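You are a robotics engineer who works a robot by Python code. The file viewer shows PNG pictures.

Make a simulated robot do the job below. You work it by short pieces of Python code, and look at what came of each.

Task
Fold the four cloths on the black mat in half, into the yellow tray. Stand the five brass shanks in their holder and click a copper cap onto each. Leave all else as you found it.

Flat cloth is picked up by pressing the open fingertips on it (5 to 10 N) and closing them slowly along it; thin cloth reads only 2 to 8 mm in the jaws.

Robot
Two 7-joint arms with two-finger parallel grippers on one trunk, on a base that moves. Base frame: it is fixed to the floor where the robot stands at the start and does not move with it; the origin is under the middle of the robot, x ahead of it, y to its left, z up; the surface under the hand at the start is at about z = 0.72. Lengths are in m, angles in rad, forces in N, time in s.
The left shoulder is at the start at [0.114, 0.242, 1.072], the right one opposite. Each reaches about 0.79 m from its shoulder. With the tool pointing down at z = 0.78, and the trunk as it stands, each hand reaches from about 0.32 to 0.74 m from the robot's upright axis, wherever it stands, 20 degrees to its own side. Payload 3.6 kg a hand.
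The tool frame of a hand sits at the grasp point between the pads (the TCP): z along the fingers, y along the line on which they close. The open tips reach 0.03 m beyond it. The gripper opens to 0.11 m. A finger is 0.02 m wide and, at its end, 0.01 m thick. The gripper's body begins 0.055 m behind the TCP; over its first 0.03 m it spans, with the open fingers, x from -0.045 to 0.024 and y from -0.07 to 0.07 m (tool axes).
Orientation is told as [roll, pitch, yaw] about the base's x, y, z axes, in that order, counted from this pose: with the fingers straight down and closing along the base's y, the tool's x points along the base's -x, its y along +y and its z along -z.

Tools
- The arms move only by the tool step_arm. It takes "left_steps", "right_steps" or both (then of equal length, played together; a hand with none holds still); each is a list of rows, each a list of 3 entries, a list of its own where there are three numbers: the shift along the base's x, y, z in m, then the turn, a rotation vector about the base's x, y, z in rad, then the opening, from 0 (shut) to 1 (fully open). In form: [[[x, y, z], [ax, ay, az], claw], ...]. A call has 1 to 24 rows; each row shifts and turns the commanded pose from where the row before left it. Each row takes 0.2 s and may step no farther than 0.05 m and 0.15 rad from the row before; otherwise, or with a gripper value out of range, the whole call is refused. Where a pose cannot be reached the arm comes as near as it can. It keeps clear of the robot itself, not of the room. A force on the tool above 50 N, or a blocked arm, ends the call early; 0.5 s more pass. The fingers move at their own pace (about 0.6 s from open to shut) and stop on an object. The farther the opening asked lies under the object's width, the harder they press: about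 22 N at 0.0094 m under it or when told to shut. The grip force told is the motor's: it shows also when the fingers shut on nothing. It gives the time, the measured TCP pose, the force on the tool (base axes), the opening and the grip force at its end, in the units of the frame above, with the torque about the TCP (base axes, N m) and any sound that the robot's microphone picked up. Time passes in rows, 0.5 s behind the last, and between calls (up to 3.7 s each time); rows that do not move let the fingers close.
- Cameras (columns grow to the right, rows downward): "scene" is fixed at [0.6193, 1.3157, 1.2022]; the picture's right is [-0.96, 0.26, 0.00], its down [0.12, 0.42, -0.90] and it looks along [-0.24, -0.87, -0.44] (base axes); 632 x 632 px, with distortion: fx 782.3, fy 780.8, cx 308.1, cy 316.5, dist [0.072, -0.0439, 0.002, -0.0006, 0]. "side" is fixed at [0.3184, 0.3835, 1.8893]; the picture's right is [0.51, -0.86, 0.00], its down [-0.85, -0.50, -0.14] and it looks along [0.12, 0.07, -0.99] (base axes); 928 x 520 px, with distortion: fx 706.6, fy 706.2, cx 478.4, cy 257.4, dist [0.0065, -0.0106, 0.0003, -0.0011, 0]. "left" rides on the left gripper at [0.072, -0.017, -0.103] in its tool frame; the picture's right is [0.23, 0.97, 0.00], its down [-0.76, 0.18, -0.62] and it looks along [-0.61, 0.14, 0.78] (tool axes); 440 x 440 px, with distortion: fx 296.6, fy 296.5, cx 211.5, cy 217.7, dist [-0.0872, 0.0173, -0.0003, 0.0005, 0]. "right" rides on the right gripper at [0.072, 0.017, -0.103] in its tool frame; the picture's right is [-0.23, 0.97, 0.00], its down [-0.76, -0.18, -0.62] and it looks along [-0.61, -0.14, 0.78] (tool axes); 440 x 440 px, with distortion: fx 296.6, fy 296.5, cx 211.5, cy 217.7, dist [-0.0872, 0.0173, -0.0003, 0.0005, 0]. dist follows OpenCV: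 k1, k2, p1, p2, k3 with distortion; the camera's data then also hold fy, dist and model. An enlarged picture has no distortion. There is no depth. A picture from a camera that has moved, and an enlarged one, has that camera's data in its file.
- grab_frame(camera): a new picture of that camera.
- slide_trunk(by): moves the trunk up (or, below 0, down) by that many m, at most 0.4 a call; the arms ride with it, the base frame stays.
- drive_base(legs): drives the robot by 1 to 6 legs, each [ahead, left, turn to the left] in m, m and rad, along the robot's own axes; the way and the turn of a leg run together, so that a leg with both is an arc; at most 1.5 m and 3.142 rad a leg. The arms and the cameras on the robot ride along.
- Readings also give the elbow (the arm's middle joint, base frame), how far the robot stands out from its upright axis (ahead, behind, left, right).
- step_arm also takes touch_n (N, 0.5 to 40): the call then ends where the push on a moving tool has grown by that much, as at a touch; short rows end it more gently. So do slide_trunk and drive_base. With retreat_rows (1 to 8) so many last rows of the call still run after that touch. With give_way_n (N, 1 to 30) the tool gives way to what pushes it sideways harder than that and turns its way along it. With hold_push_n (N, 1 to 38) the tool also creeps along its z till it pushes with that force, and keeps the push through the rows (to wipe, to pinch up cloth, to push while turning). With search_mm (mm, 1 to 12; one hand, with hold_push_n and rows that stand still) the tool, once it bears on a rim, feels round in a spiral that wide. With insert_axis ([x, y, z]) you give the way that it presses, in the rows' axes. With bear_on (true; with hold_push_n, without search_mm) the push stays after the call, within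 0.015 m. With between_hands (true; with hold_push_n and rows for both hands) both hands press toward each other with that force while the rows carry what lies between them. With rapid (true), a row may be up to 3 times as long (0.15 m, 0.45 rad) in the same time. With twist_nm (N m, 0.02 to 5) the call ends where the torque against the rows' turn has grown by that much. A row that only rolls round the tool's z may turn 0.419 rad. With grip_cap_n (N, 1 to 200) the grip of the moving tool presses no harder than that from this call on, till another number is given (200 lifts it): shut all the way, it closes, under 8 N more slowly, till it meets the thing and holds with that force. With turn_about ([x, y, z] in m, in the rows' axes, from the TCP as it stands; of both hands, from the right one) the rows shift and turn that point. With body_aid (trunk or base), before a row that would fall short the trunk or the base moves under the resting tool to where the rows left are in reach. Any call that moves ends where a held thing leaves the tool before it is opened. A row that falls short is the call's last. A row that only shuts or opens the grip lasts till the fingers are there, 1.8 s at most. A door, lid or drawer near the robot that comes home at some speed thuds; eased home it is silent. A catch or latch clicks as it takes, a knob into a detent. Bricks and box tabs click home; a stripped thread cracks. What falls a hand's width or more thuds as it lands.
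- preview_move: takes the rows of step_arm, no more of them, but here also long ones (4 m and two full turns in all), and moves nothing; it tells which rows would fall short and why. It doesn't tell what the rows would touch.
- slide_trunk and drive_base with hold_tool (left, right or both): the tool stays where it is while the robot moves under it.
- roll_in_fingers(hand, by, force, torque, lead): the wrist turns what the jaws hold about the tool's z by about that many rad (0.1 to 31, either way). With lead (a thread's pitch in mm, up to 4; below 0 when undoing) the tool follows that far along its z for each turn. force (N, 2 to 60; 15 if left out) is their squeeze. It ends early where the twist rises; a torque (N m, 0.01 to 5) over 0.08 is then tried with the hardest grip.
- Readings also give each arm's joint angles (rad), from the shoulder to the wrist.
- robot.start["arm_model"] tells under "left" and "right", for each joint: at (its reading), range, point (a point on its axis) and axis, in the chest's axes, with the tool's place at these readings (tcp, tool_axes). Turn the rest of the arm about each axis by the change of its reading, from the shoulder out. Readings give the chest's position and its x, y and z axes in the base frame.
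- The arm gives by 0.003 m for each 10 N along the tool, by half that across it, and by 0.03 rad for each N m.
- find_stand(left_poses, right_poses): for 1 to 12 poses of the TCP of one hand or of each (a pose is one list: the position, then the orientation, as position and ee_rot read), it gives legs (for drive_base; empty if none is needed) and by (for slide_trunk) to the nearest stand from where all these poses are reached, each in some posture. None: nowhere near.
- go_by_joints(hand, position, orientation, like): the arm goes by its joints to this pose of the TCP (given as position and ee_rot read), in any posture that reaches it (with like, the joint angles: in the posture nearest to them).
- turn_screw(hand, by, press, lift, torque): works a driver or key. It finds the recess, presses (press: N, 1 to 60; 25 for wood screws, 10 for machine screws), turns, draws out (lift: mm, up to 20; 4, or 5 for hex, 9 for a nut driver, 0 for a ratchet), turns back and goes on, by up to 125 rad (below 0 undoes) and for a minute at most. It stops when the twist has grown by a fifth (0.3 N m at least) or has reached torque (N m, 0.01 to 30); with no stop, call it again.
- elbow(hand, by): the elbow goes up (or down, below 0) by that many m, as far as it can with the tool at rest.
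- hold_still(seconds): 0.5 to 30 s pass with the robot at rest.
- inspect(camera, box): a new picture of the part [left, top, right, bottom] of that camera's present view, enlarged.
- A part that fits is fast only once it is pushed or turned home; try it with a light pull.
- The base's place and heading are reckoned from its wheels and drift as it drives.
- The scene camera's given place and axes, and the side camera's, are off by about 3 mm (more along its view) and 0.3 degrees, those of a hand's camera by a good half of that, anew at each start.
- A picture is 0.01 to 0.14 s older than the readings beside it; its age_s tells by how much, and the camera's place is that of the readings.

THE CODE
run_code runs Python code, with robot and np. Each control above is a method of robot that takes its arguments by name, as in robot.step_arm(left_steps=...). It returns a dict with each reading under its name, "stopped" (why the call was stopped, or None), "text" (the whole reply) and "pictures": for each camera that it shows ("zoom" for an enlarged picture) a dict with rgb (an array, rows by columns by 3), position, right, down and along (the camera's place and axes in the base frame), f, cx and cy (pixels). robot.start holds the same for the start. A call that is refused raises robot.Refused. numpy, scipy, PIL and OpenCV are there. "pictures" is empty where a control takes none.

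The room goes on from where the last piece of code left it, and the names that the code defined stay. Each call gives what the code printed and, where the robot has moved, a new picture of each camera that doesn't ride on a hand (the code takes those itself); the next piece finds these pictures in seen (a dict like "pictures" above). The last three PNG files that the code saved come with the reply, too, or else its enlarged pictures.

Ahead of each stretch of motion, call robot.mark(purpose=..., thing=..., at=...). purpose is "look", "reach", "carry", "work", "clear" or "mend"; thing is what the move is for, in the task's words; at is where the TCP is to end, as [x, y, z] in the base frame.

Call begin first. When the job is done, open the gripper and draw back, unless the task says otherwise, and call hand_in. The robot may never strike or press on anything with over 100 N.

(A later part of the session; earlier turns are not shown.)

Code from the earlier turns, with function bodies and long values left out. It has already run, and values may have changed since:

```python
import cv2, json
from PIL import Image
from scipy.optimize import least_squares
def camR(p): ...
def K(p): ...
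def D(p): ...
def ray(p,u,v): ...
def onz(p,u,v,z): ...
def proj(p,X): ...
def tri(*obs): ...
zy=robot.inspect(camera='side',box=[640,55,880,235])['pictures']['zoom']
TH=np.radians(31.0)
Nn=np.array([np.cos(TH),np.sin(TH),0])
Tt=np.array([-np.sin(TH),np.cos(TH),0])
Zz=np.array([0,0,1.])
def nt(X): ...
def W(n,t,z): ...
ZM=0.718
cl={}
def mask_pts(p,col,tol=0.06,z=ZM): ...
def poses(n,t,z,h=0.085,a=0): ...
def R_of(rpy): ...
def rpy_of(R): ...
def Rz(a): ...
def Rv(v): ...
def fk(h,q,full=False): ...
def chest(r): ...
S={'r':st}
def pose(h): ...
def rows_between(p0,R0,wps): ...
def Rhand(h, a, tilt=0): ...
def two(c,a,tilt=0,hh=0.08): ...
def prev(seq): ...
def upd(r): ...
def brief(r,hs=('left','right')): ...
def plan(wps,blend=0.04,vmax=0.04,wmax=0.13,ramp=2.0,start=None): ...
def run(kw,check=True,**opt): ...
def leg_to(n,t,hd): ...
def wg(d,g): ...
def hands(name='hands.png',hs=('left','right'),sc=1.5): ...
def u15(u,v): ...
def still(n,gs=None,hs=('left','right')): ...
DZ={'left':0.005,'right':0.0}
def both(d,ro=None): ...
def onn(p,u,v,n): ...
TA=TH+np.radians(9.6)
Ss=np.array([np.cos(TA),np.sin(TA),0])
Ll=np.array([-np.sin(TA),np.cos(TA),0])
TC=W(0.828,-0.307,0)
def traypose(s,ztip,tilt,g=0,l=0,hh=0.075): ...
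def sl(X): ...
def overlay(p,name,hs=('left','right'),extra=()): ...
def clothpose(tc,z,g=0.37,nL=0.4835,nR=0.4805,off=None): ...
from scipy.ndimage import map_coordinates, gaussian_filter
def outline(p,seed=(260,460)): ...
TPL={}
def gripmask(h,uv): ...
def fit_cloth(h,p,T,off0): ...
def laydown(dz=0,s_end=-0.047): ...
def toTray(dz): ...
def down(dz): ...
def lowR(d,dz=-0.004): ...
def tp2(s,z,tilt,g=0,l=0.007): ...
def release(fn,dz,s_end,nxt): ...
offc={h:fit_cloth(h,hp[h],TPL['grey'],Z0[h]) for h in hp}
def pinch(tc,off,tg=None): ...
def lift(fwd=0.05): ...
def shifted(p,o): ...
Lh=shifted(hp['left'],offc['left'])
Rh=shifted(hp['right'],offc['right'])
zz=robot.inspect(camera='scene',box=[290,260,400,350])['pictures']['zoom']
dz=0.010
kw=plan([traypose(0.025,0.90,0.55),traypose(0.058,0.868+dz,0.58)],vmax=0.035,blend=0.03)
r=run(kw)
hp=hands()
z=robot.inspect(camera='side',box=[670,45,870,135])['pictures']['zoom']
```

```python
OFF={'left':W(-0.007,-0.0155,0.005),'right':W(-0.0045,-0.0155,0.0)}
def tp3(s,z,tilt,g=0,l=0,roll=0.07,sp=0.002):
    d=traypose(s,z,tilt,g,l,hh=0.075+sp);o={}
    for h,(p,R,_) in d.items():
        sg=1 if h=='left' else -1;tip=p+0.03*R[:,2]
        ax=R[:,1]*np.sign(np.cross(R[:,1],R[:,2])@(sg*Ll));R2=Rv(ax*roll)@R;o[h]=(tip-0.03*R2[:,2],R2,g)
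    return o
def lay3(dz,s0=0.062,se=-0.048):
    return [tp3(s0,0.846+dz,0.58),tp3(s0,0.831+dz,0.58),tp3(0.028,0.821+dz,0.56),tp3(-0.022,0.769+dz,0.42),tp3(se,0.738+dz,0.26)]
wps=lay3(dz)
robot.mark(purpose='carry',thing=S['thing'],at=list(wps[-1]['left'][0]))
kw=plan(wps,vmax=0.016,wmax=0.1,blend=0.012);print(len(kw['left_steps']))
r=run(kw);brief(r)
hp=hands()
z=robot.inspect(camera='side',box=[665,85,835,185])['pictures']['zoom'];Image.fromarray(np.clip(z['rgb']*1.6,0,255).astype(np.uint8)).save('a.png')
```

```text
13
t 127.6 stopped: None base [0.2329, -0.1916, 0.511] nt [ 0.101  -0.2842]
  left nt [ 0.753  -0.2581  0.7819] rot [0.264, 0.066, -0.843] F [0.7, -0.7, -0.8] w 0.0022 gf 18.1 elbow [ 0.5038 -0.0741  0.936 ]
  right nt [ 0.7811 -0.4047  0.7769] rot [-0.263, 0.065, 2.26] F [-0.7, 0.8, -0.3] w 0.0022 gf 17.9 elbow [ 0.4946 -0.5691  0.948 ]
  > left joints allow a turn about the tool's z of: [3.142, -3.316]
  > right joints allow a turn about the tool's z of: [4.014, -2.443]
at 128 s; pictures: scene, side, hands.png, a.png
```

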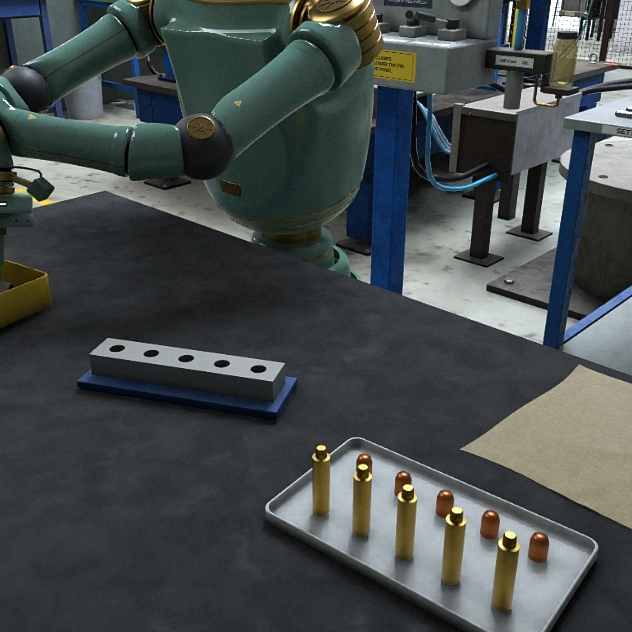

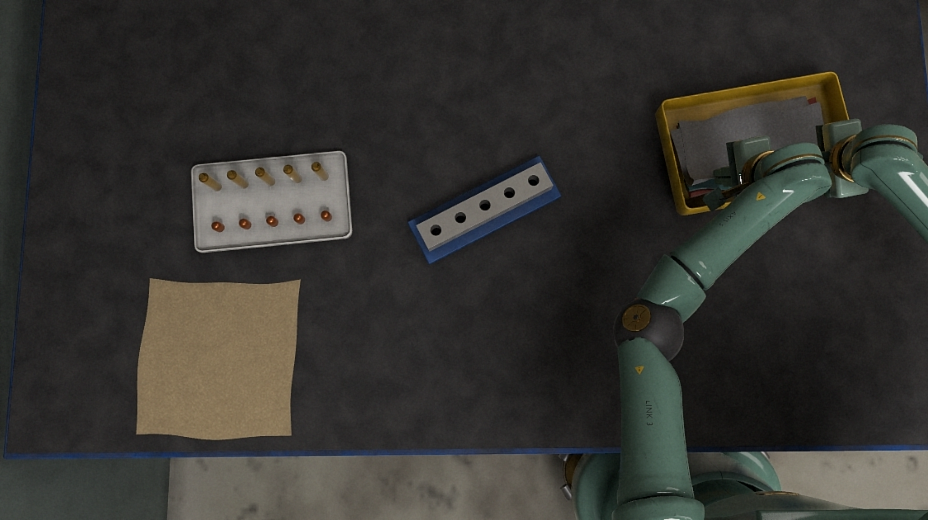

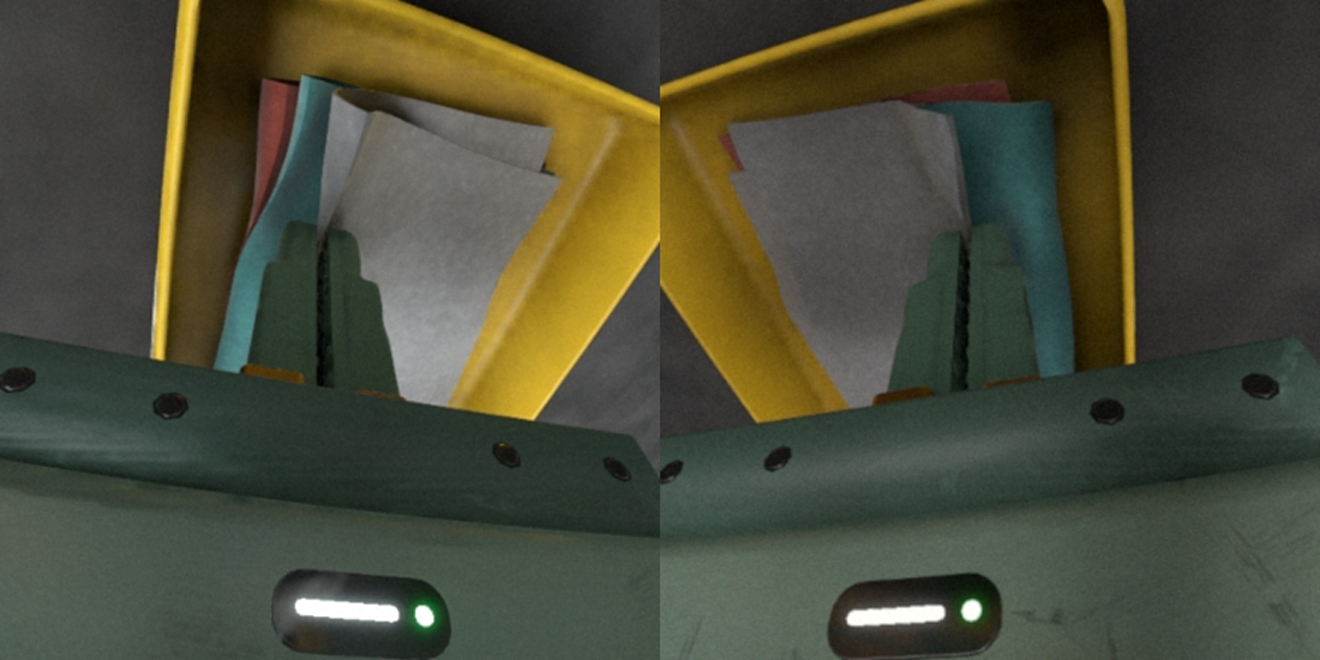

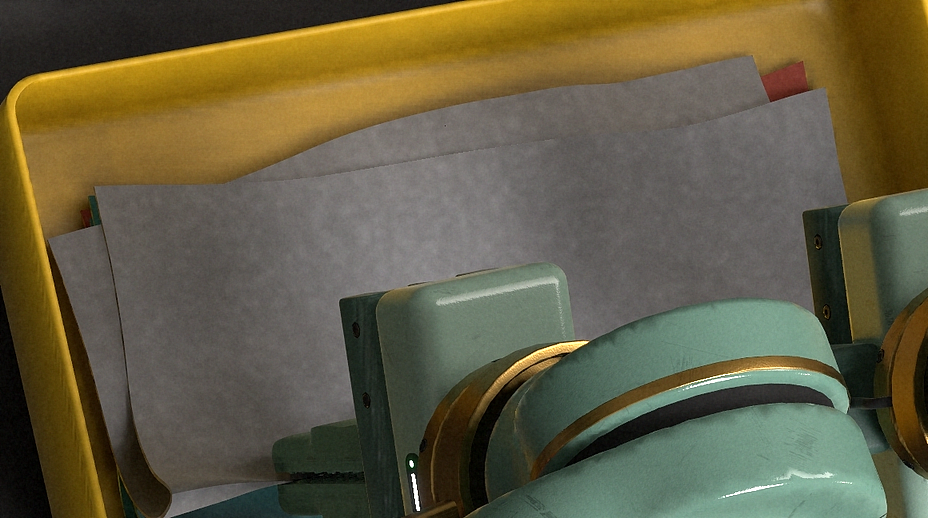

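```python
r=release(tp3,dz,-0.048,None);brief(r)
hp=hands()
z=robot.inspect(camera='side',box=[640,55,880,235])['pictures']['zoom'];Image.fromarray(np.clip(z['rgb']*1.4,0,255).astype(np.uint8)).save('a.png')
```

```text
t 129.6 stopped: None base [0.2329, -0.1916, 0.511] nt [ 0.101  -0.2842]
  left nt [ 0.7477 -0.2584  0.8344] rot [0.201, 0.07, -0.85] F [0.1, -0.3, -0.7] w 0.0163 gf 0.0 elbow [ 0.5155 -0.0742  0.962 ]
  right nt [ 0.7745 -0.4072  0.8294] rot [-0.197, 0.068, 2.271] F [-0.1, 0.3, -0.4] w 0.0163 gf 0.1 elbow [ 0.5034 -0.5696  0.973 ]
  > left joints allow a turn about the tool's z of: [3.142, -2.793]
  > right joints allow a turn about the tool's z of: [3.316, -2.618]
at 130 s; pictures: scene, side, hands.png, a.png
```

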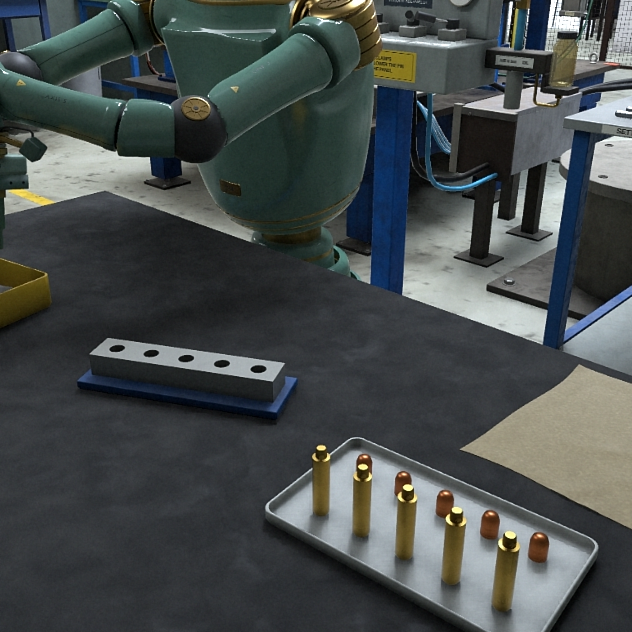

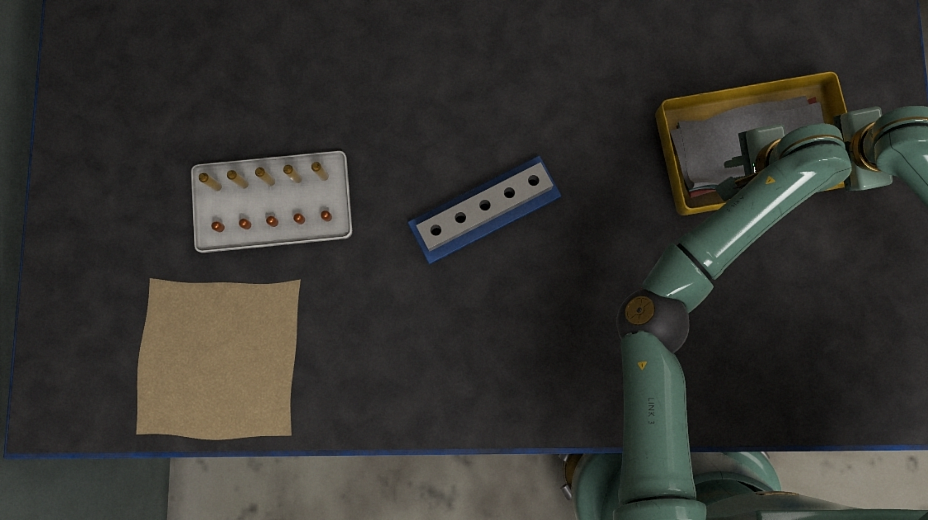

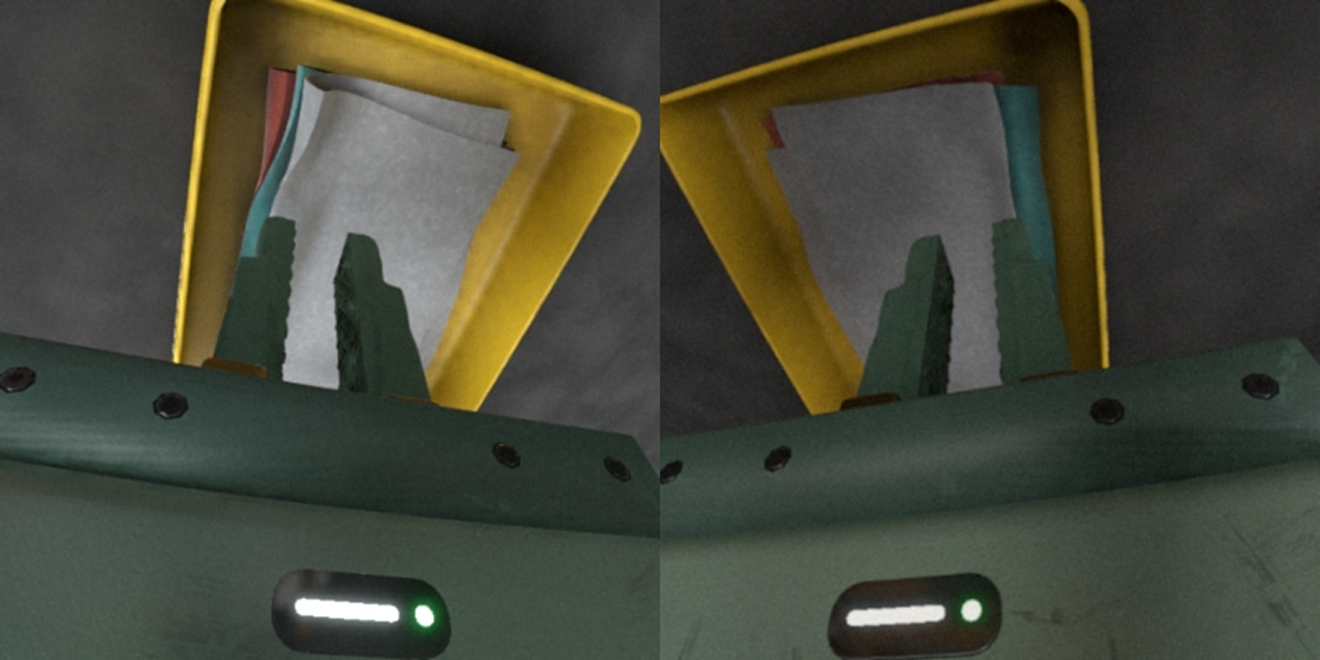

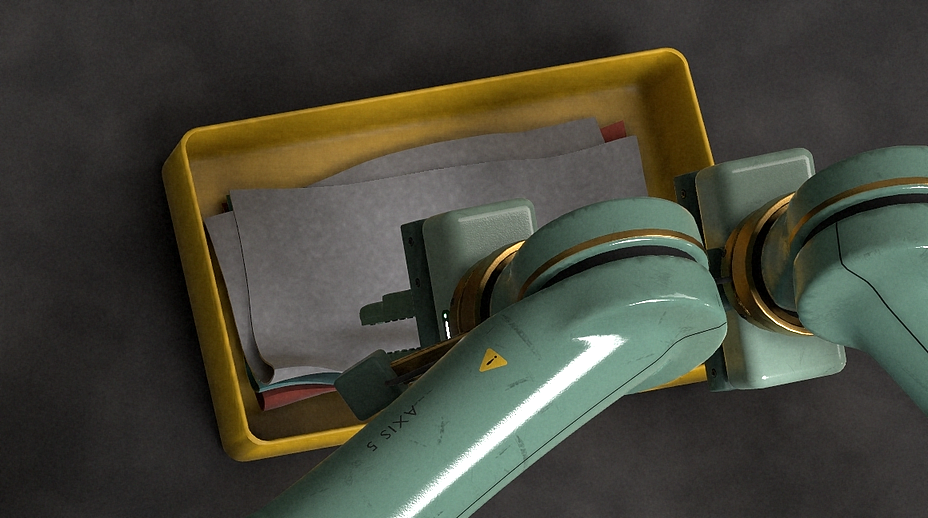

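```python
S['thing']='tan cloth'
def rel_to_now(d,n,t,hd):
    x,y,h=S['r']['robot x, y, heading'];Rr=Rz(h-hd);b=W(n,t,0)
    return {k:(Rr@(v[0]-b)+[x,y,0],Rr@v[1],*v[2:]) for k,v in d.items()}
stand=(0.06,0.295,TH+np.radians(19))
o0={h:DZ[h]*Zz+W(0,-0.012,0) for h in DZ}
hov=rel_to_now(clothpose(0.5917,0.835,off=o0),*stand);low=rel_to_now(clothpose(0.5917,0.748,off=o0),*stand);hi=rel_to_now(clothpose(0.5917,0.93,nL=0.53,nR=0.53,off=o0),*stand)
print(prev([hov,low,hi])['text'])
robot.mark(purpose='reach',thing=S['thing'],at=list(clothpose(0.5917,0.748,off=o0)['left'][0]))
kw=plan([hov],blend=0.04);r=run(kw);brief(r)
z=robot.inspect(camera='side',box=[640,55,880,235])['pictures']['zoom'];Image.fromarray(np.clip(z['rgb']*1.4,0,255).astype(np.uint8)).save('a.png')
x,y,h=r['robot x, y, heading'];e=Rz(stand[2]-h)@(np.array(r['left_elbow'])-[x,y,0])+W(stand[0],stand[1],0);print('elbow after drive',nt(e))
assert nt(e)[1]<0.85
r=upd(robot.drive_base(legs=[leg_to(*stand)]));brief(r)
hp=hands()
```

```text
every row is in reach
t 131.9 stopped: None base [0.2329, -0.1916, 0.511] nt [ 0.101  -0.2842]
  left nt [ 0.6245 -0.0972  0.8397] rot [-0.005, -0.002, -1.391] F [0.8, -0.3, -0.1] w 0.04 gf 0.0 elbow [0.4567 0.1234 0.9481]
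  right nt [ 0.5694 -0.2364  0.8355] rot [0.0, 0.003, 1.751] F [-0.4, -0.3, 0.0] w 0.04 gf 0.1 elbow [ 0.5099 -0.5164  0.986 ]
  > left joints allow a turn about the tool's z of: [3.316, -3.316]
  > right joints allow a turn about the tool's z of: [2.967, -4.363]
elbow after drive [0.2485 0.8021 0.9481]
t 135.4 stopped: None base [-0.102, 0.2849, 0.874] nt [0.0593 0.2967]
  left nt [0.485 0.655 0.84 ] rot [-0.005, -0.002, -1.032] F [0.7, 0.1, 0.1] w 0.04 gf 0.0 elbow [0.2503 0.803  0.949 ]
  right nt [0.4818 0.5048 0.8351] rot [0.0, 0.003, 2.11] F [0.0, -0.4, -0.3] w 0.04 gf 0.0 elbow [0.5246 0.2226 0.9859]
at 135 s; pictures: scene, side, a.png, hands.png
```

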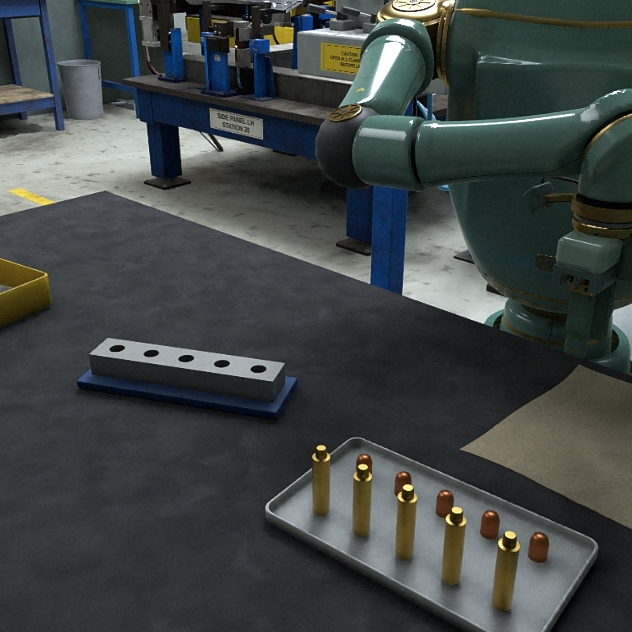

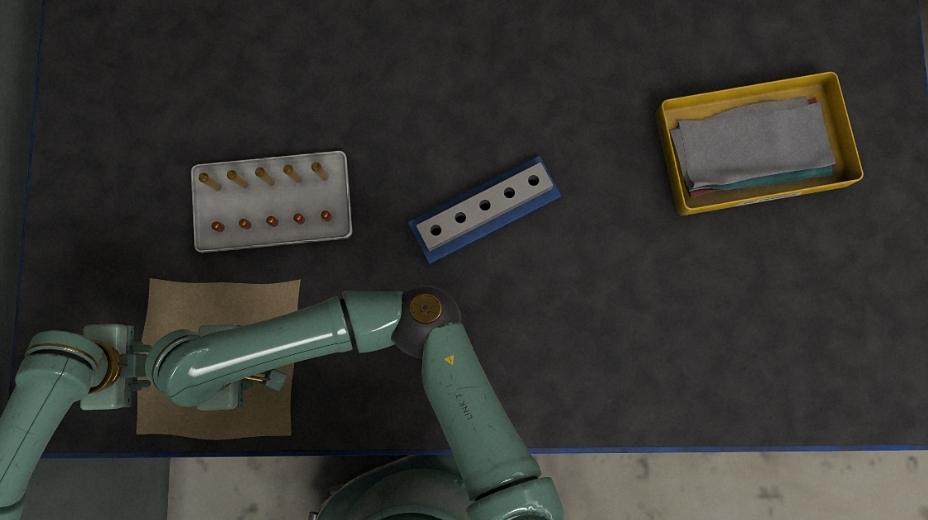

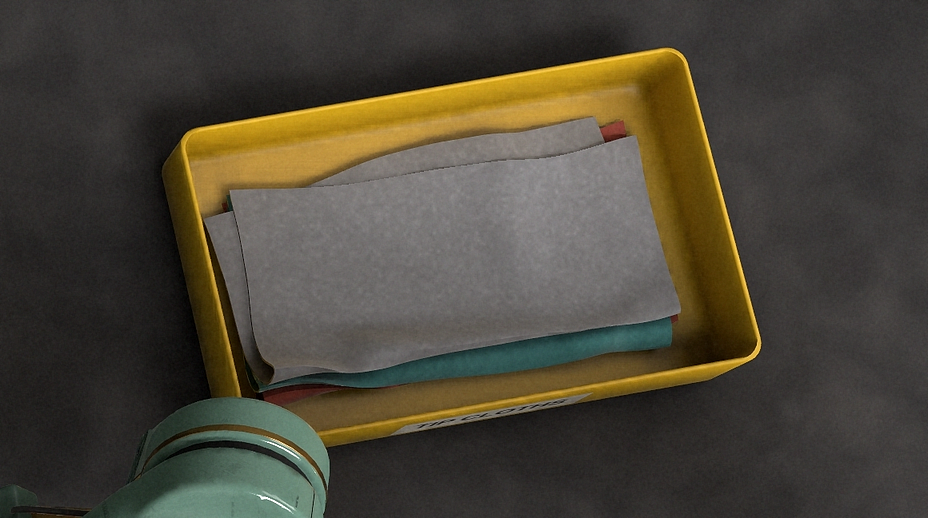

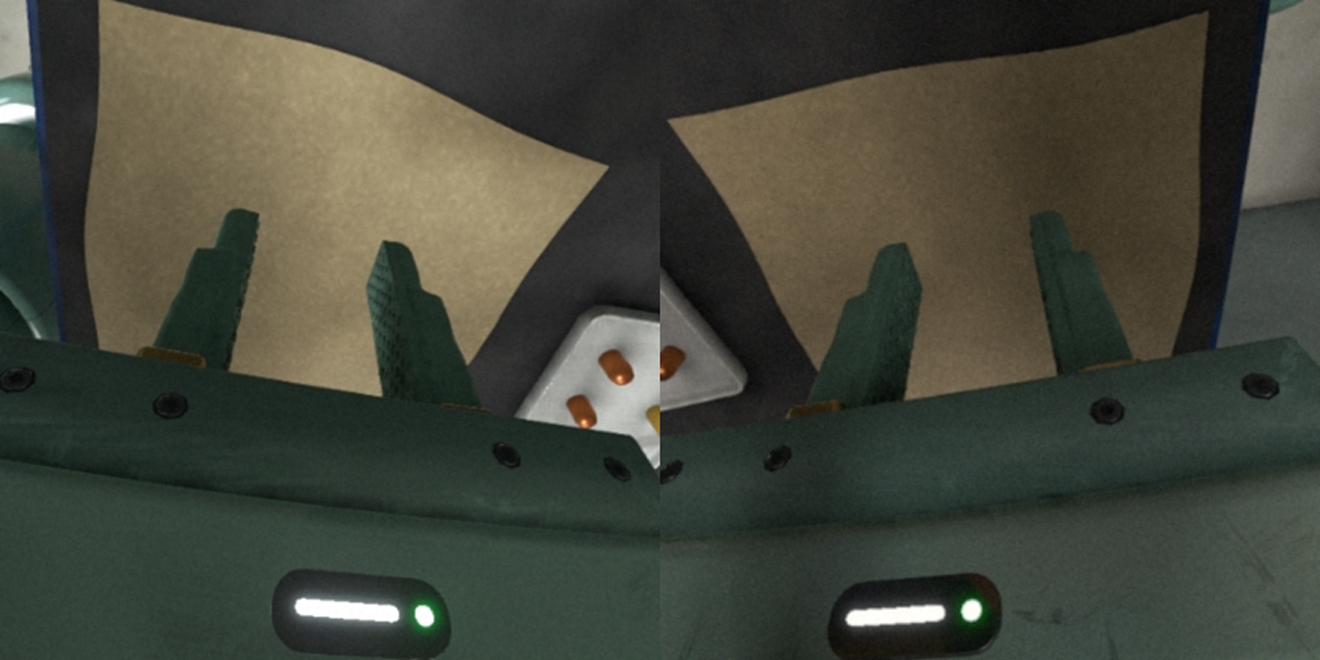

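```python
for h,uvs in dict(left=[(100,-2),(609,167)],right=[(8,120),(548,12)]).items(): print(h,[nt(onz(hp[h],*u15(*uv),ZM+DZ[h]))[:2] for uv in uvs])
print('side corners',[nt(onz(cl['tan'],*uv,ZM))[:2] for uv in [(236,474),(272,50),(683,53),(658,478)]])
offc={'left':fit_cloth('left',hp['left'],TPL['tan'],W(0.015,-0.012,0.005)),'right':fit_cloth('right',hp['right'],TPL['tan'],W(0.012,-0.012,0))}
z=robot.inspect(camera='scene',box=[500,220,632,400])['pictures']['zoom'];overlay(z,'a.png',hs=('right',))
```

```text
left [array([0.3799, 0.7061]), array([0.6287, 0.6914])]
right [array([0.6213, 0.4445]), array([0.3714, 0.4604])]
side corners [array([0.3589, 0.7175]), array([0.6114, 0.7106]), array([0.6071, 0.4595]), array([0.3542, 0.4676])]
left off nt [ 0.0157 -0.015   0.005 ] pts 152 rms mm 1.2
right off nt [ 0.0191 -0.0128  0.    ] pts 154 rms mm 1.75
at 135 s; pictures: a.png
```

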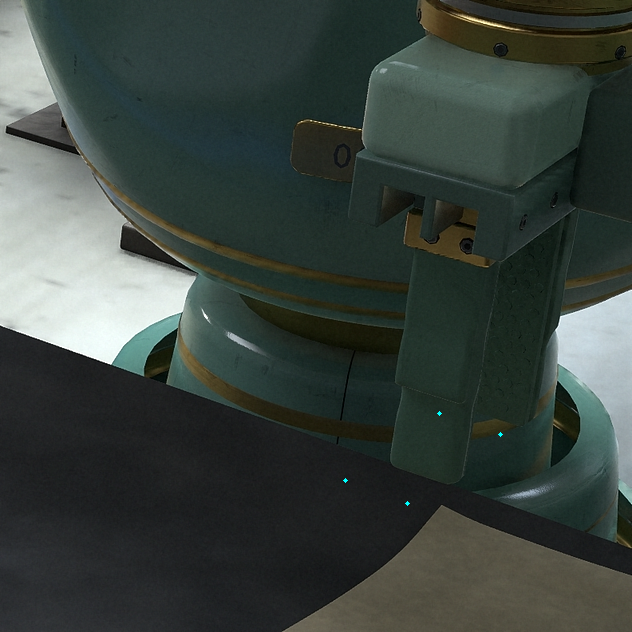

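```python
def fit_rigid(h,p,T,off0,a0=0):
    c=T.mean(0);x=np.array([off0[0],off0[1],a0,1.0]);g=gaussian_filter(p['rgb'].astype(float).sum(2),1.0)
    def tf(P,x): return (P-c)@Rz(x[2]).T*x[3]+c+[x[0],x[1],DZ[h]]
    tg=np.roll(T,-2,0)-np.roll(T,2,0);nm=np.c_[tg[:,1],-tg[:,0],0*tg[:,0]];nm/=np.linalg.norm(nm,axis=1)[:,None]
    nm*=np.sign(((T-c)*nm).sum(1))[:,None]
    for rng in (0.012,0.006,0.004):
        ds=np.linspace(-rng,rng,81);X=tf(T,x);ok=~gripmask(h,proj(p,X+rng*nm))&~gripmask(h,proj(p,X-rng*nm))
        ok&=((X-p['position'])@p['along']/np.linalg.norm(X-p['position'],axis=1))>0.6
        Y=[]
        for q,n_ in zip(X[ok],nm[ok]):
            uv=proj(p,q+ds[:,None]*n_);pr=map_coordinates(g,[uv[:,1],uv[:,0]],order=1);Y.append(q+n_*ds[np.argmin(np.gradient(gaussian_filter(pr,2)))])
        Y=np.array(Y);s=least_squares(lambda x:((tf(T[ok],x)-Y)*nm[ok]).sum(1),x,loss='soft_l1',f_scale=0.0005);x=s.x
    print(h,'off nt',nt([x[0],x[1],0]),'ang',x[2].round(4),'scale',x[3].round(4),'med mm',(1000*np.median(abs(s.fun))).round(2));return (lambda P:tf(np.array(P),x)),x[2]
F={h:fit_rigid(h,hp[h],TPL['tan'],offc[h],-0.03) for h in hp}
for h,sg in (('left',1),('right',-1)):
    for k in F: print(h,'pinch by',k,nt(F[k][0](W(0.4789,0.5917+sg*0.075,ZM))))
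```

```text
left off nt [ 0.0146 -0.0133  0.    ] ang -0.0307 scale 0.9908 med mm 0.17
right off nt [ 0.0203 -0.0135  0.    ] ang -0.0341 scale 0.9892 med mm 0.2
left pinch by left [0.4958 0.6527 0.723 ]
left pinch by right [0.5018 0.6524 0.718 ]
right pinch by left [0.4912 0.5042 0.723 ]
right pinch by right [0.4968 0.5041 0.718 ]
at 135 s; pictures: none, as the robot has not moved
```

```python
ims=[];ZF={}
for h in ('left','right'):
    z=robot.inspect(camera=h,box=[120,110,300,290])['pictures']['zoom'];ZF[h]=z;im=cv2.resize(np.clip(z['rgb']*1.5,0,255).astype(np.uint8),None,fx=1.5,fy=1.5,interpolation=cv2.INTER_CUBIC)
    P,R=pose(h);w=S['r'][h+'_width']
    for sy in(-1,1):
        for zz in (0.03,0.015,0.0,-0.015,-0.03):
            for sx in (-1,1):
                u,v=(proj(z,P+R@[0.01*sx,sy*w/2,zz])[0]+0.5)*1.5-0.5;cv2.circle(im,(int(round(u)),int(round(v))),2,(255,255,0) if sx>0 else (255,0,0),-1)
    ims.append(im)
Image.fromarray(np.hstack(ims)).save('a.png')
```

```text
at 135 s; pictures: a.png
```

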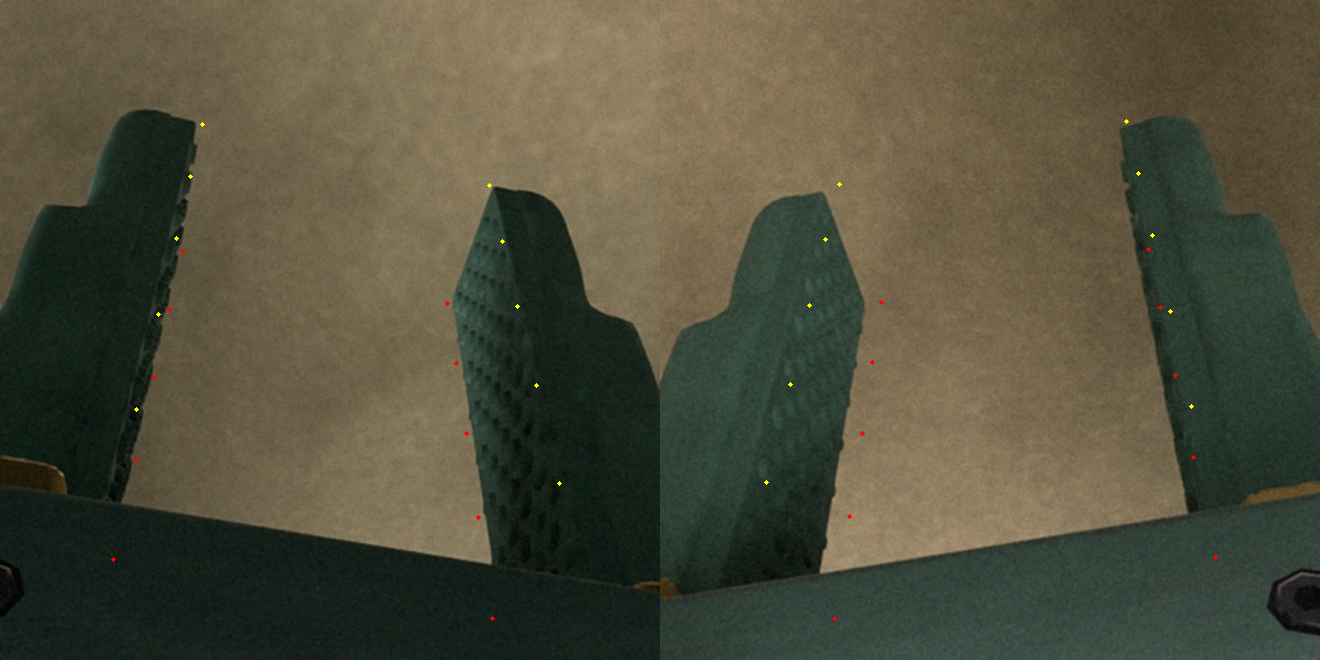

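```python
tg={'left':(W(0.4965,0.6527,0.7575),Rhand('left',TH-0.032),0.37),'right':(W(0.4940,0.5035,0.7525),Rhand('right',TH-0.032),0.37)}
r=pinch(None,None,tg)
hp=hands()
```

```text
t 136.8 stopped: None base [-0.1017, 0.2847, 0.874] nt [0.0595 0.2964]
  left nt [0.4965 0.6529 0.7575] rot [-0.003, 0.002, -1.063] F [0.3, 0.3, 0.0] w 0.04 gf 0.0 elbow [0.2382 0.7694 0.8881]
  right nt [0.4937 0.5033 0.7524] rot [-0.003, 0.001, 2.082] F [-0.3, -0.3, -0.2] w 0.04 gf 0.1 elbow [0.5057 0.2143 0.9319]
  > left joints allow a turn about the tool's z of: [2.967, -3.316]
  > right joints allow a turn about the tool's z of: [2.269, -3.84]
t 145.2 stopped: None base [-0.1017, 0.2847, 0.874] nt [0.0595 0.2964]
  left nt [0.4963 0.652  0.7517] rot [0.002, 0.0, -1.061] F [1.8, 0.9, 7.3] w 0.0022 gf 14.3 elbow [0.2372 0.7675 0.8849]
  right nt [0.493  0.5036 0.7467] rot [0.0, -0.004, 2.082] F [-1.0, -0.7, 7.7] w 0.0022 gf 14.7 elbow [0.5034 0.2145 0.9279]
  > left joints allow a turn about the tool's z of: [2.793, -3.316]
  > right joints allow a turn about the tool's z of: [2.269, -3.84]
at 145 s; pictures: scene, side, hands.png
```

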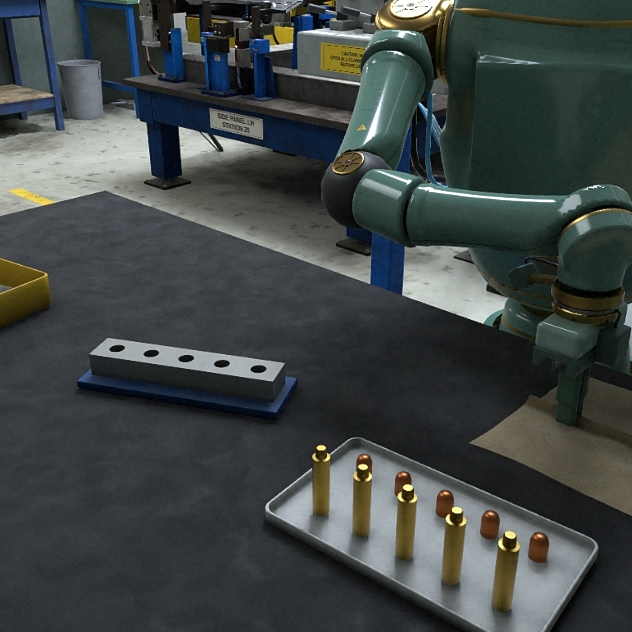

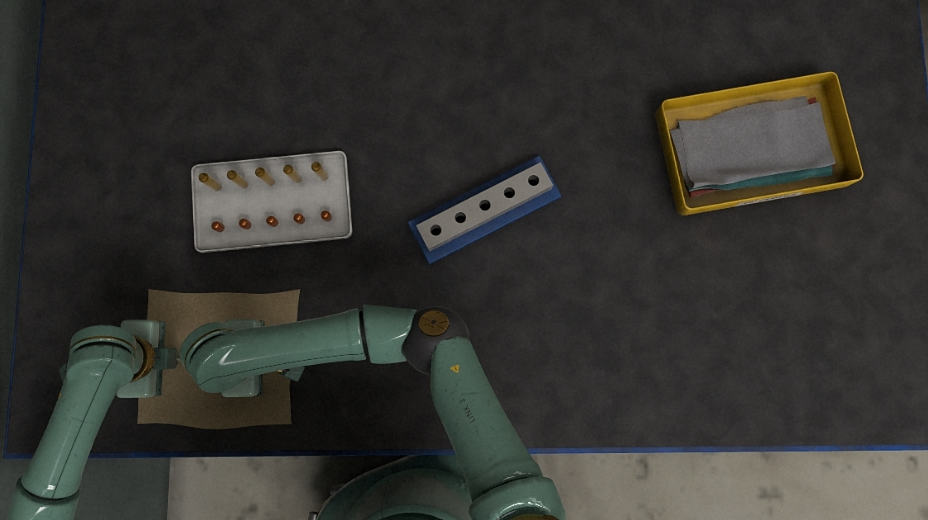

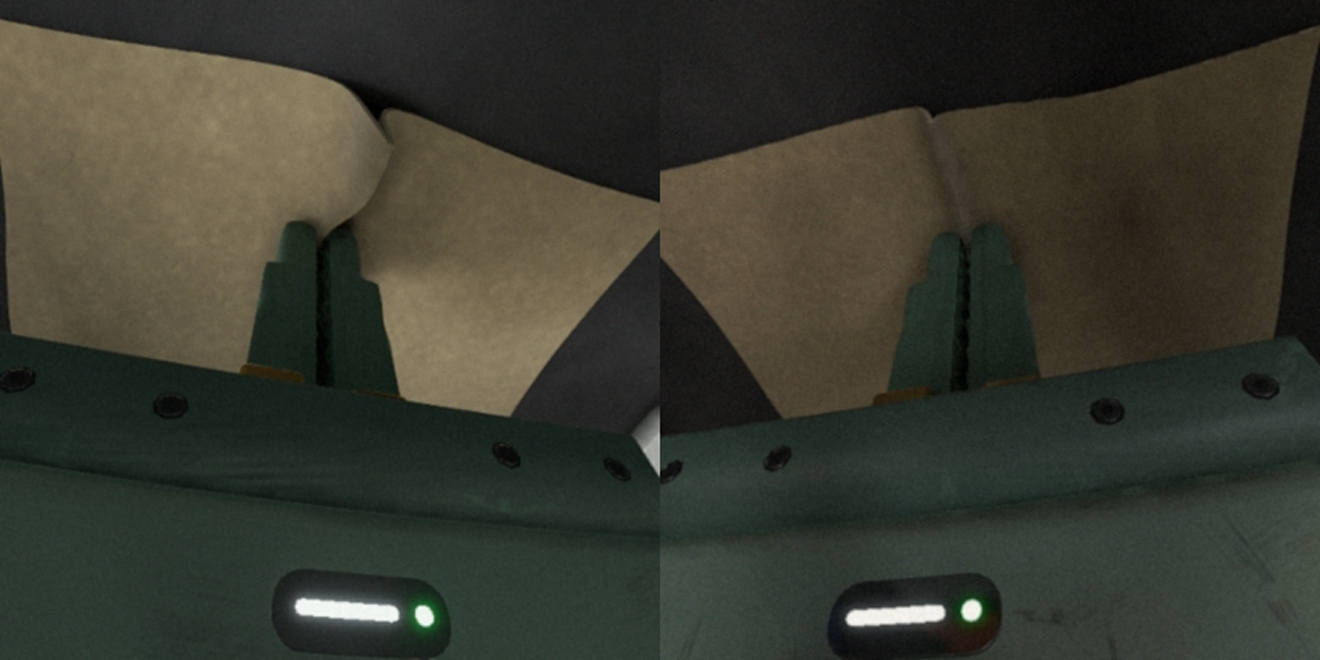

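```python
robot.mark(purpose='work',thing=S['thing'],at=list(pose('left')[0]+0.18*Zz+0.03*Nn-0.08*Tt))
kw=plan([both(0.135*Zz),both(0.174*Zz+0.03*Nn-0.08*Tt)],vmax=0.03,blend=0.03,ramp=3)
for k in kw: kw[k]=[[[0,0,0.002],[0,0,0],0],[[0,0,0.004],[0,0,0],0]]+kw[k]
r=run(kw);brief(r)
hp=hands()
z=robot.inspect(camera='scene',box=[380,190,632,460])['pictures']['zoom'];Image.fromarray(z['rgb']).save('a.png')
```

```text
t 148.3 stopped: None base [-0.1017, 0.2847, 0.874] nt [0.0595 0.2964]
  left nt [0.5268 0.5721 0.9282] rot [-0.002, -0.004, -1.066] F [0.5, -0.5, -0.5] w 0.0022 gf 14.8 elbow [0.3279 0.7632 1.03  ]
  right nt [0.5238 0.4235 0.9236] rot [0.002, 0.004, 2.077] F [-0.2, -0.3, -0.4] w 0.0022 gf 15.0 elbow [0.5579 0.1421 1.054 ]
  > left joints allow a turn about the tool's z of: [3.491, -3.84]
  > right joints allow a turn about the tool's z of: [2.967, -4.363]
at 149 s; pictures: scene, side, hands.png, a.png
```

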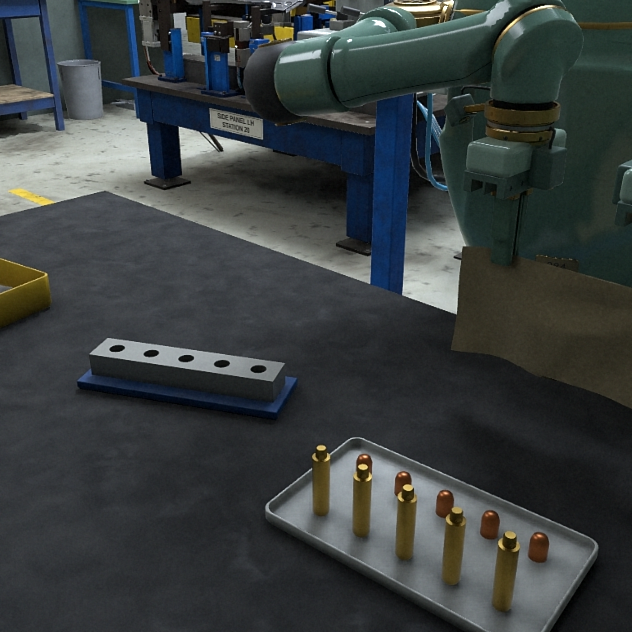

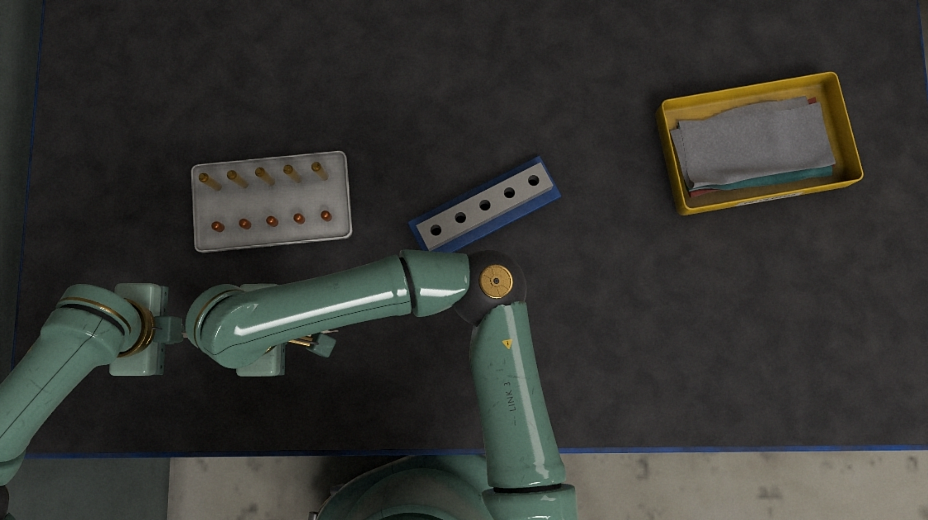

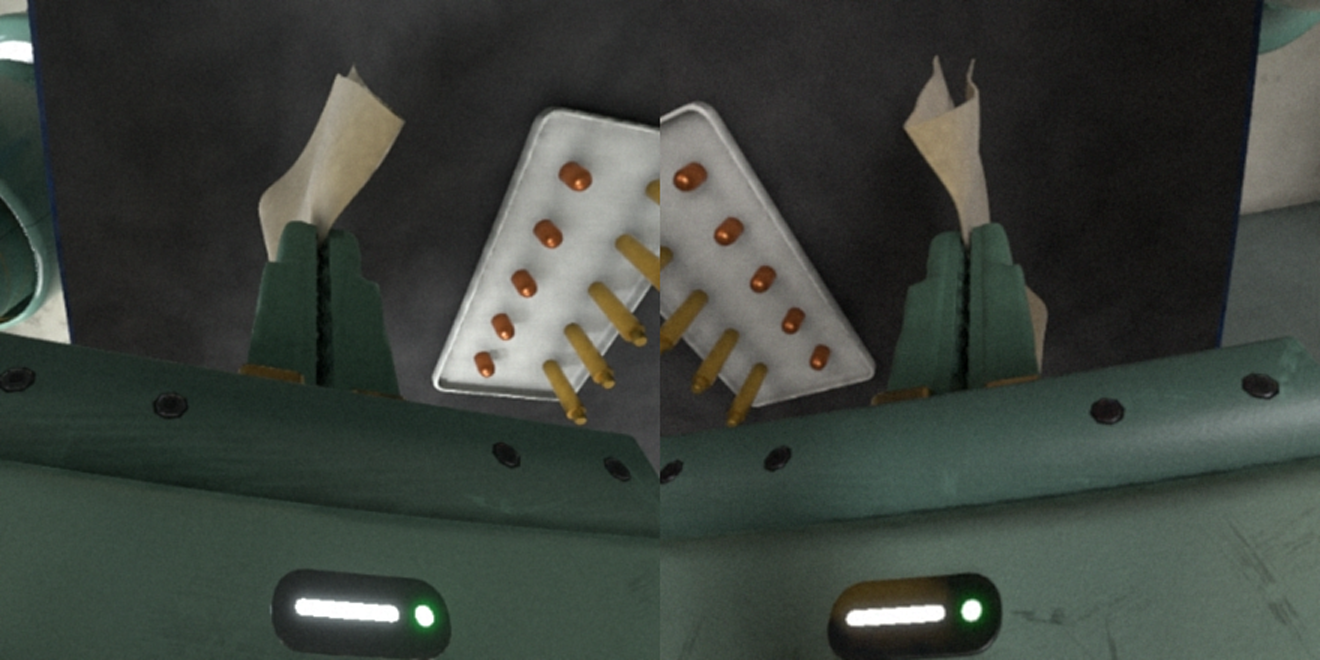

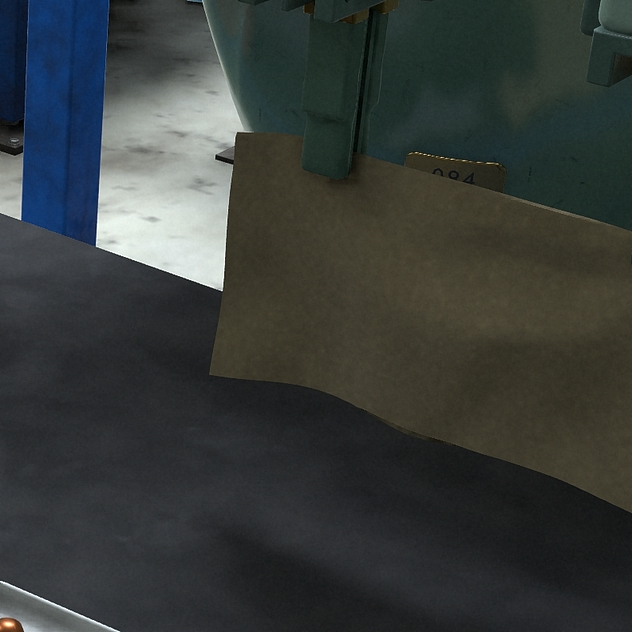

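```python
DR={'a':-0.032,'p_true':W(0.4789,0.5917,0),'p_told':W(0.4953,0.578,0)}
def told(X): return Rz(DR['a'])@(np.array(X)-DR['p_true'])+DR['p_told']
def true_(X): return Rz(-DR['a'])@(np.array(X)-DR['p_told'])+DR['p_true']
def leg_true(n,t,hd):
    q=nt(told(W(n,t,0)));return leg_to(q[0],q[1],hd+DR['a'])
OFF={'left':W(-0.001,0,0.005),'right':W(0.001,0,0.0)}
def traypose(s,ztip,tilt,g=0,l=0,hh=0.075):
    d=two(TC+s*Ss+l*Ll+ztip*Zz,TA,tilt,hh); return {h:(told(p-0.03*R[:,2]+OFF[h]),Rz(DR['a'])@R,g) for h,(p,R) in d.items()}
dz=0.015
robot.mark(purpose='carry',thing=S['thing'],at=list(traypose(-0.047,0.737+dz,0.26)['left'][0]))
r=upd(robot.drive_base(legs=[leg_true(0.104,-0.275,TH)]));brief(r)
hp=hands()
z=robot.inspect(camera='side',box=[640,120,920,330])['pictures']['zoom'];overlay(z,'a.png')
```

```text
t 152.1 stopped: None base [0.2122, -0.1818, 0.501] nt [ 0.0883 -0.2651]
  left nt [ 0.6235 -0.1776  0.9283] rot [-0.002, -0.002, -1.436] F [0.7, -0.9, -0.5] w 0.0022 gf 14.9 elbow [0.5077 0.0741 1.03  ]
  right nt [ 0.5671 -0.3151  0.9233] rot [0.002, 0.002, 1.707] F [-0.1, 0.3, -0.1] w 0.0022 gf 14.6 elbow [ 0.4967 -0.5887  1.0541]
at 153 s; pictures: scene, side, hands.png, a.png
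```

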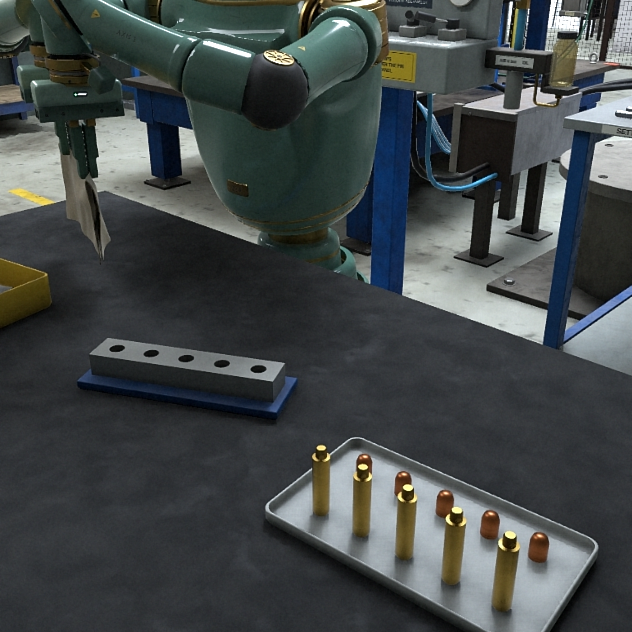

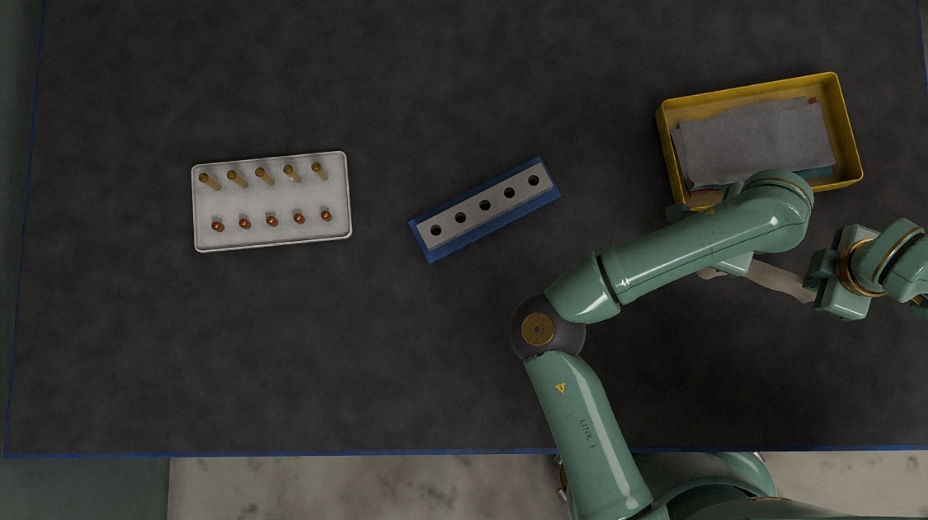

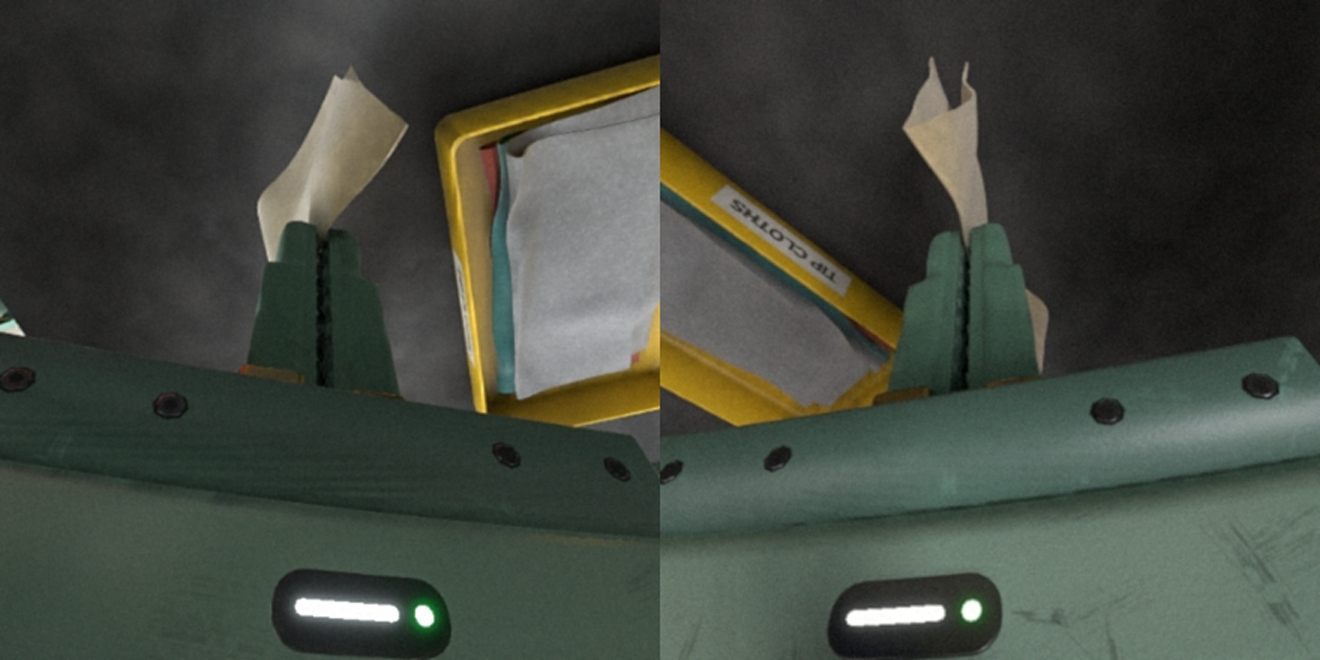

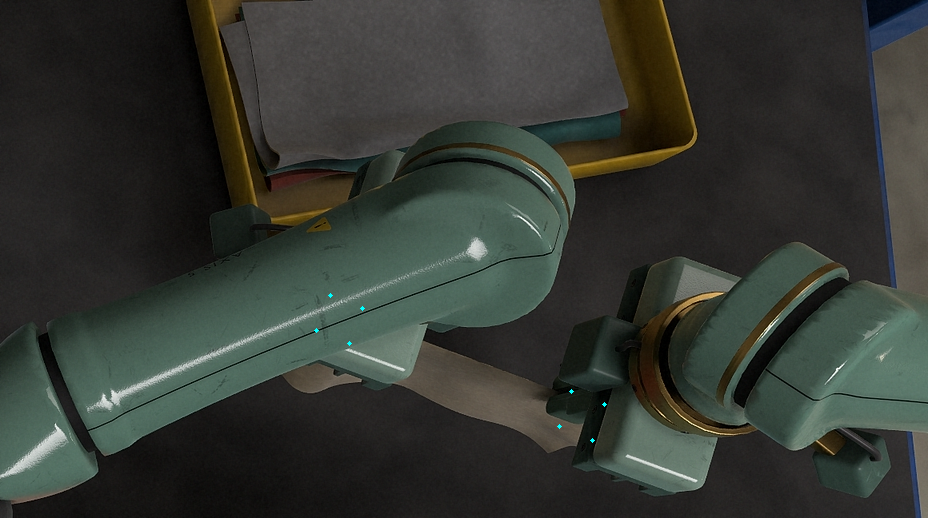

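```python
A=[];B=[]
for uvh,uvs,zz in [((481,149),(265,409),0.724),((518,398),(680,313),0.734),((498,391),(671,346),0.728),((633,354),(637,137),0.734),((452,141),(253,443),0.766)]:
    a=onz(zy,*uvs,zz);b=onz(hp['left'],*u15(*uvh),zz+0.005);A.append(a);B.append(b);print(nt(a),nt(b),'resid vs DR',nt(b-told(a))[:2])
for uv in [(470,280),(485,400)]: print('near rim',sl(true_(onz(hp['left'],*u15(*uv),0.771))))
for uv in [(15,185),(215,338)]: print('near rim R',sl(true_(onz(hp['right'],*u15(*uv),0.766))))
print('right tip',nt(onz(z,547,410,0.893)),nt(true_(pose('right')[0])))
```

```text
[ 0.7401 -0.1969  0.724 ] [ 0.729  -0.2105  0.729 ] resid vs DR [-0.0022  0.0081]
[ 0.793 -0.44   0.734] [ 0.7737 -0.4574  0.739 ] resid vs DR [-0.0025  0.0058]
[ 0.7747 -0.4362  0.728 ] [ 0.7553 -0.4501  0.733 ] resid vs DR [-0.0028  0.0087]
[ 0.9008 -0.4234  0.734 ] [ 0.8763 -0.417   0.739 ] resid vs DR [-0.0081  0.0331]
[ 0.7108 -0.1761  0.766 ] [ 0.6996 -0.1884  0.771 ] resid vs DR [-0.003   0.0084]
near rim [-0.0964  0.0586  0.771 ]
near rim [-0.0963 -0.072   0.771 ]
near rim R [-0.0951 -0.066   0.766 ]
near rim R [-0.0875  0.0985  0.766 ]
right tip [ 0.5703 -0.2956  0.893 ] [ 0.5793 -0.2986  0.9233]
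at 153 s; pictures: none, as the robot has not moved
```

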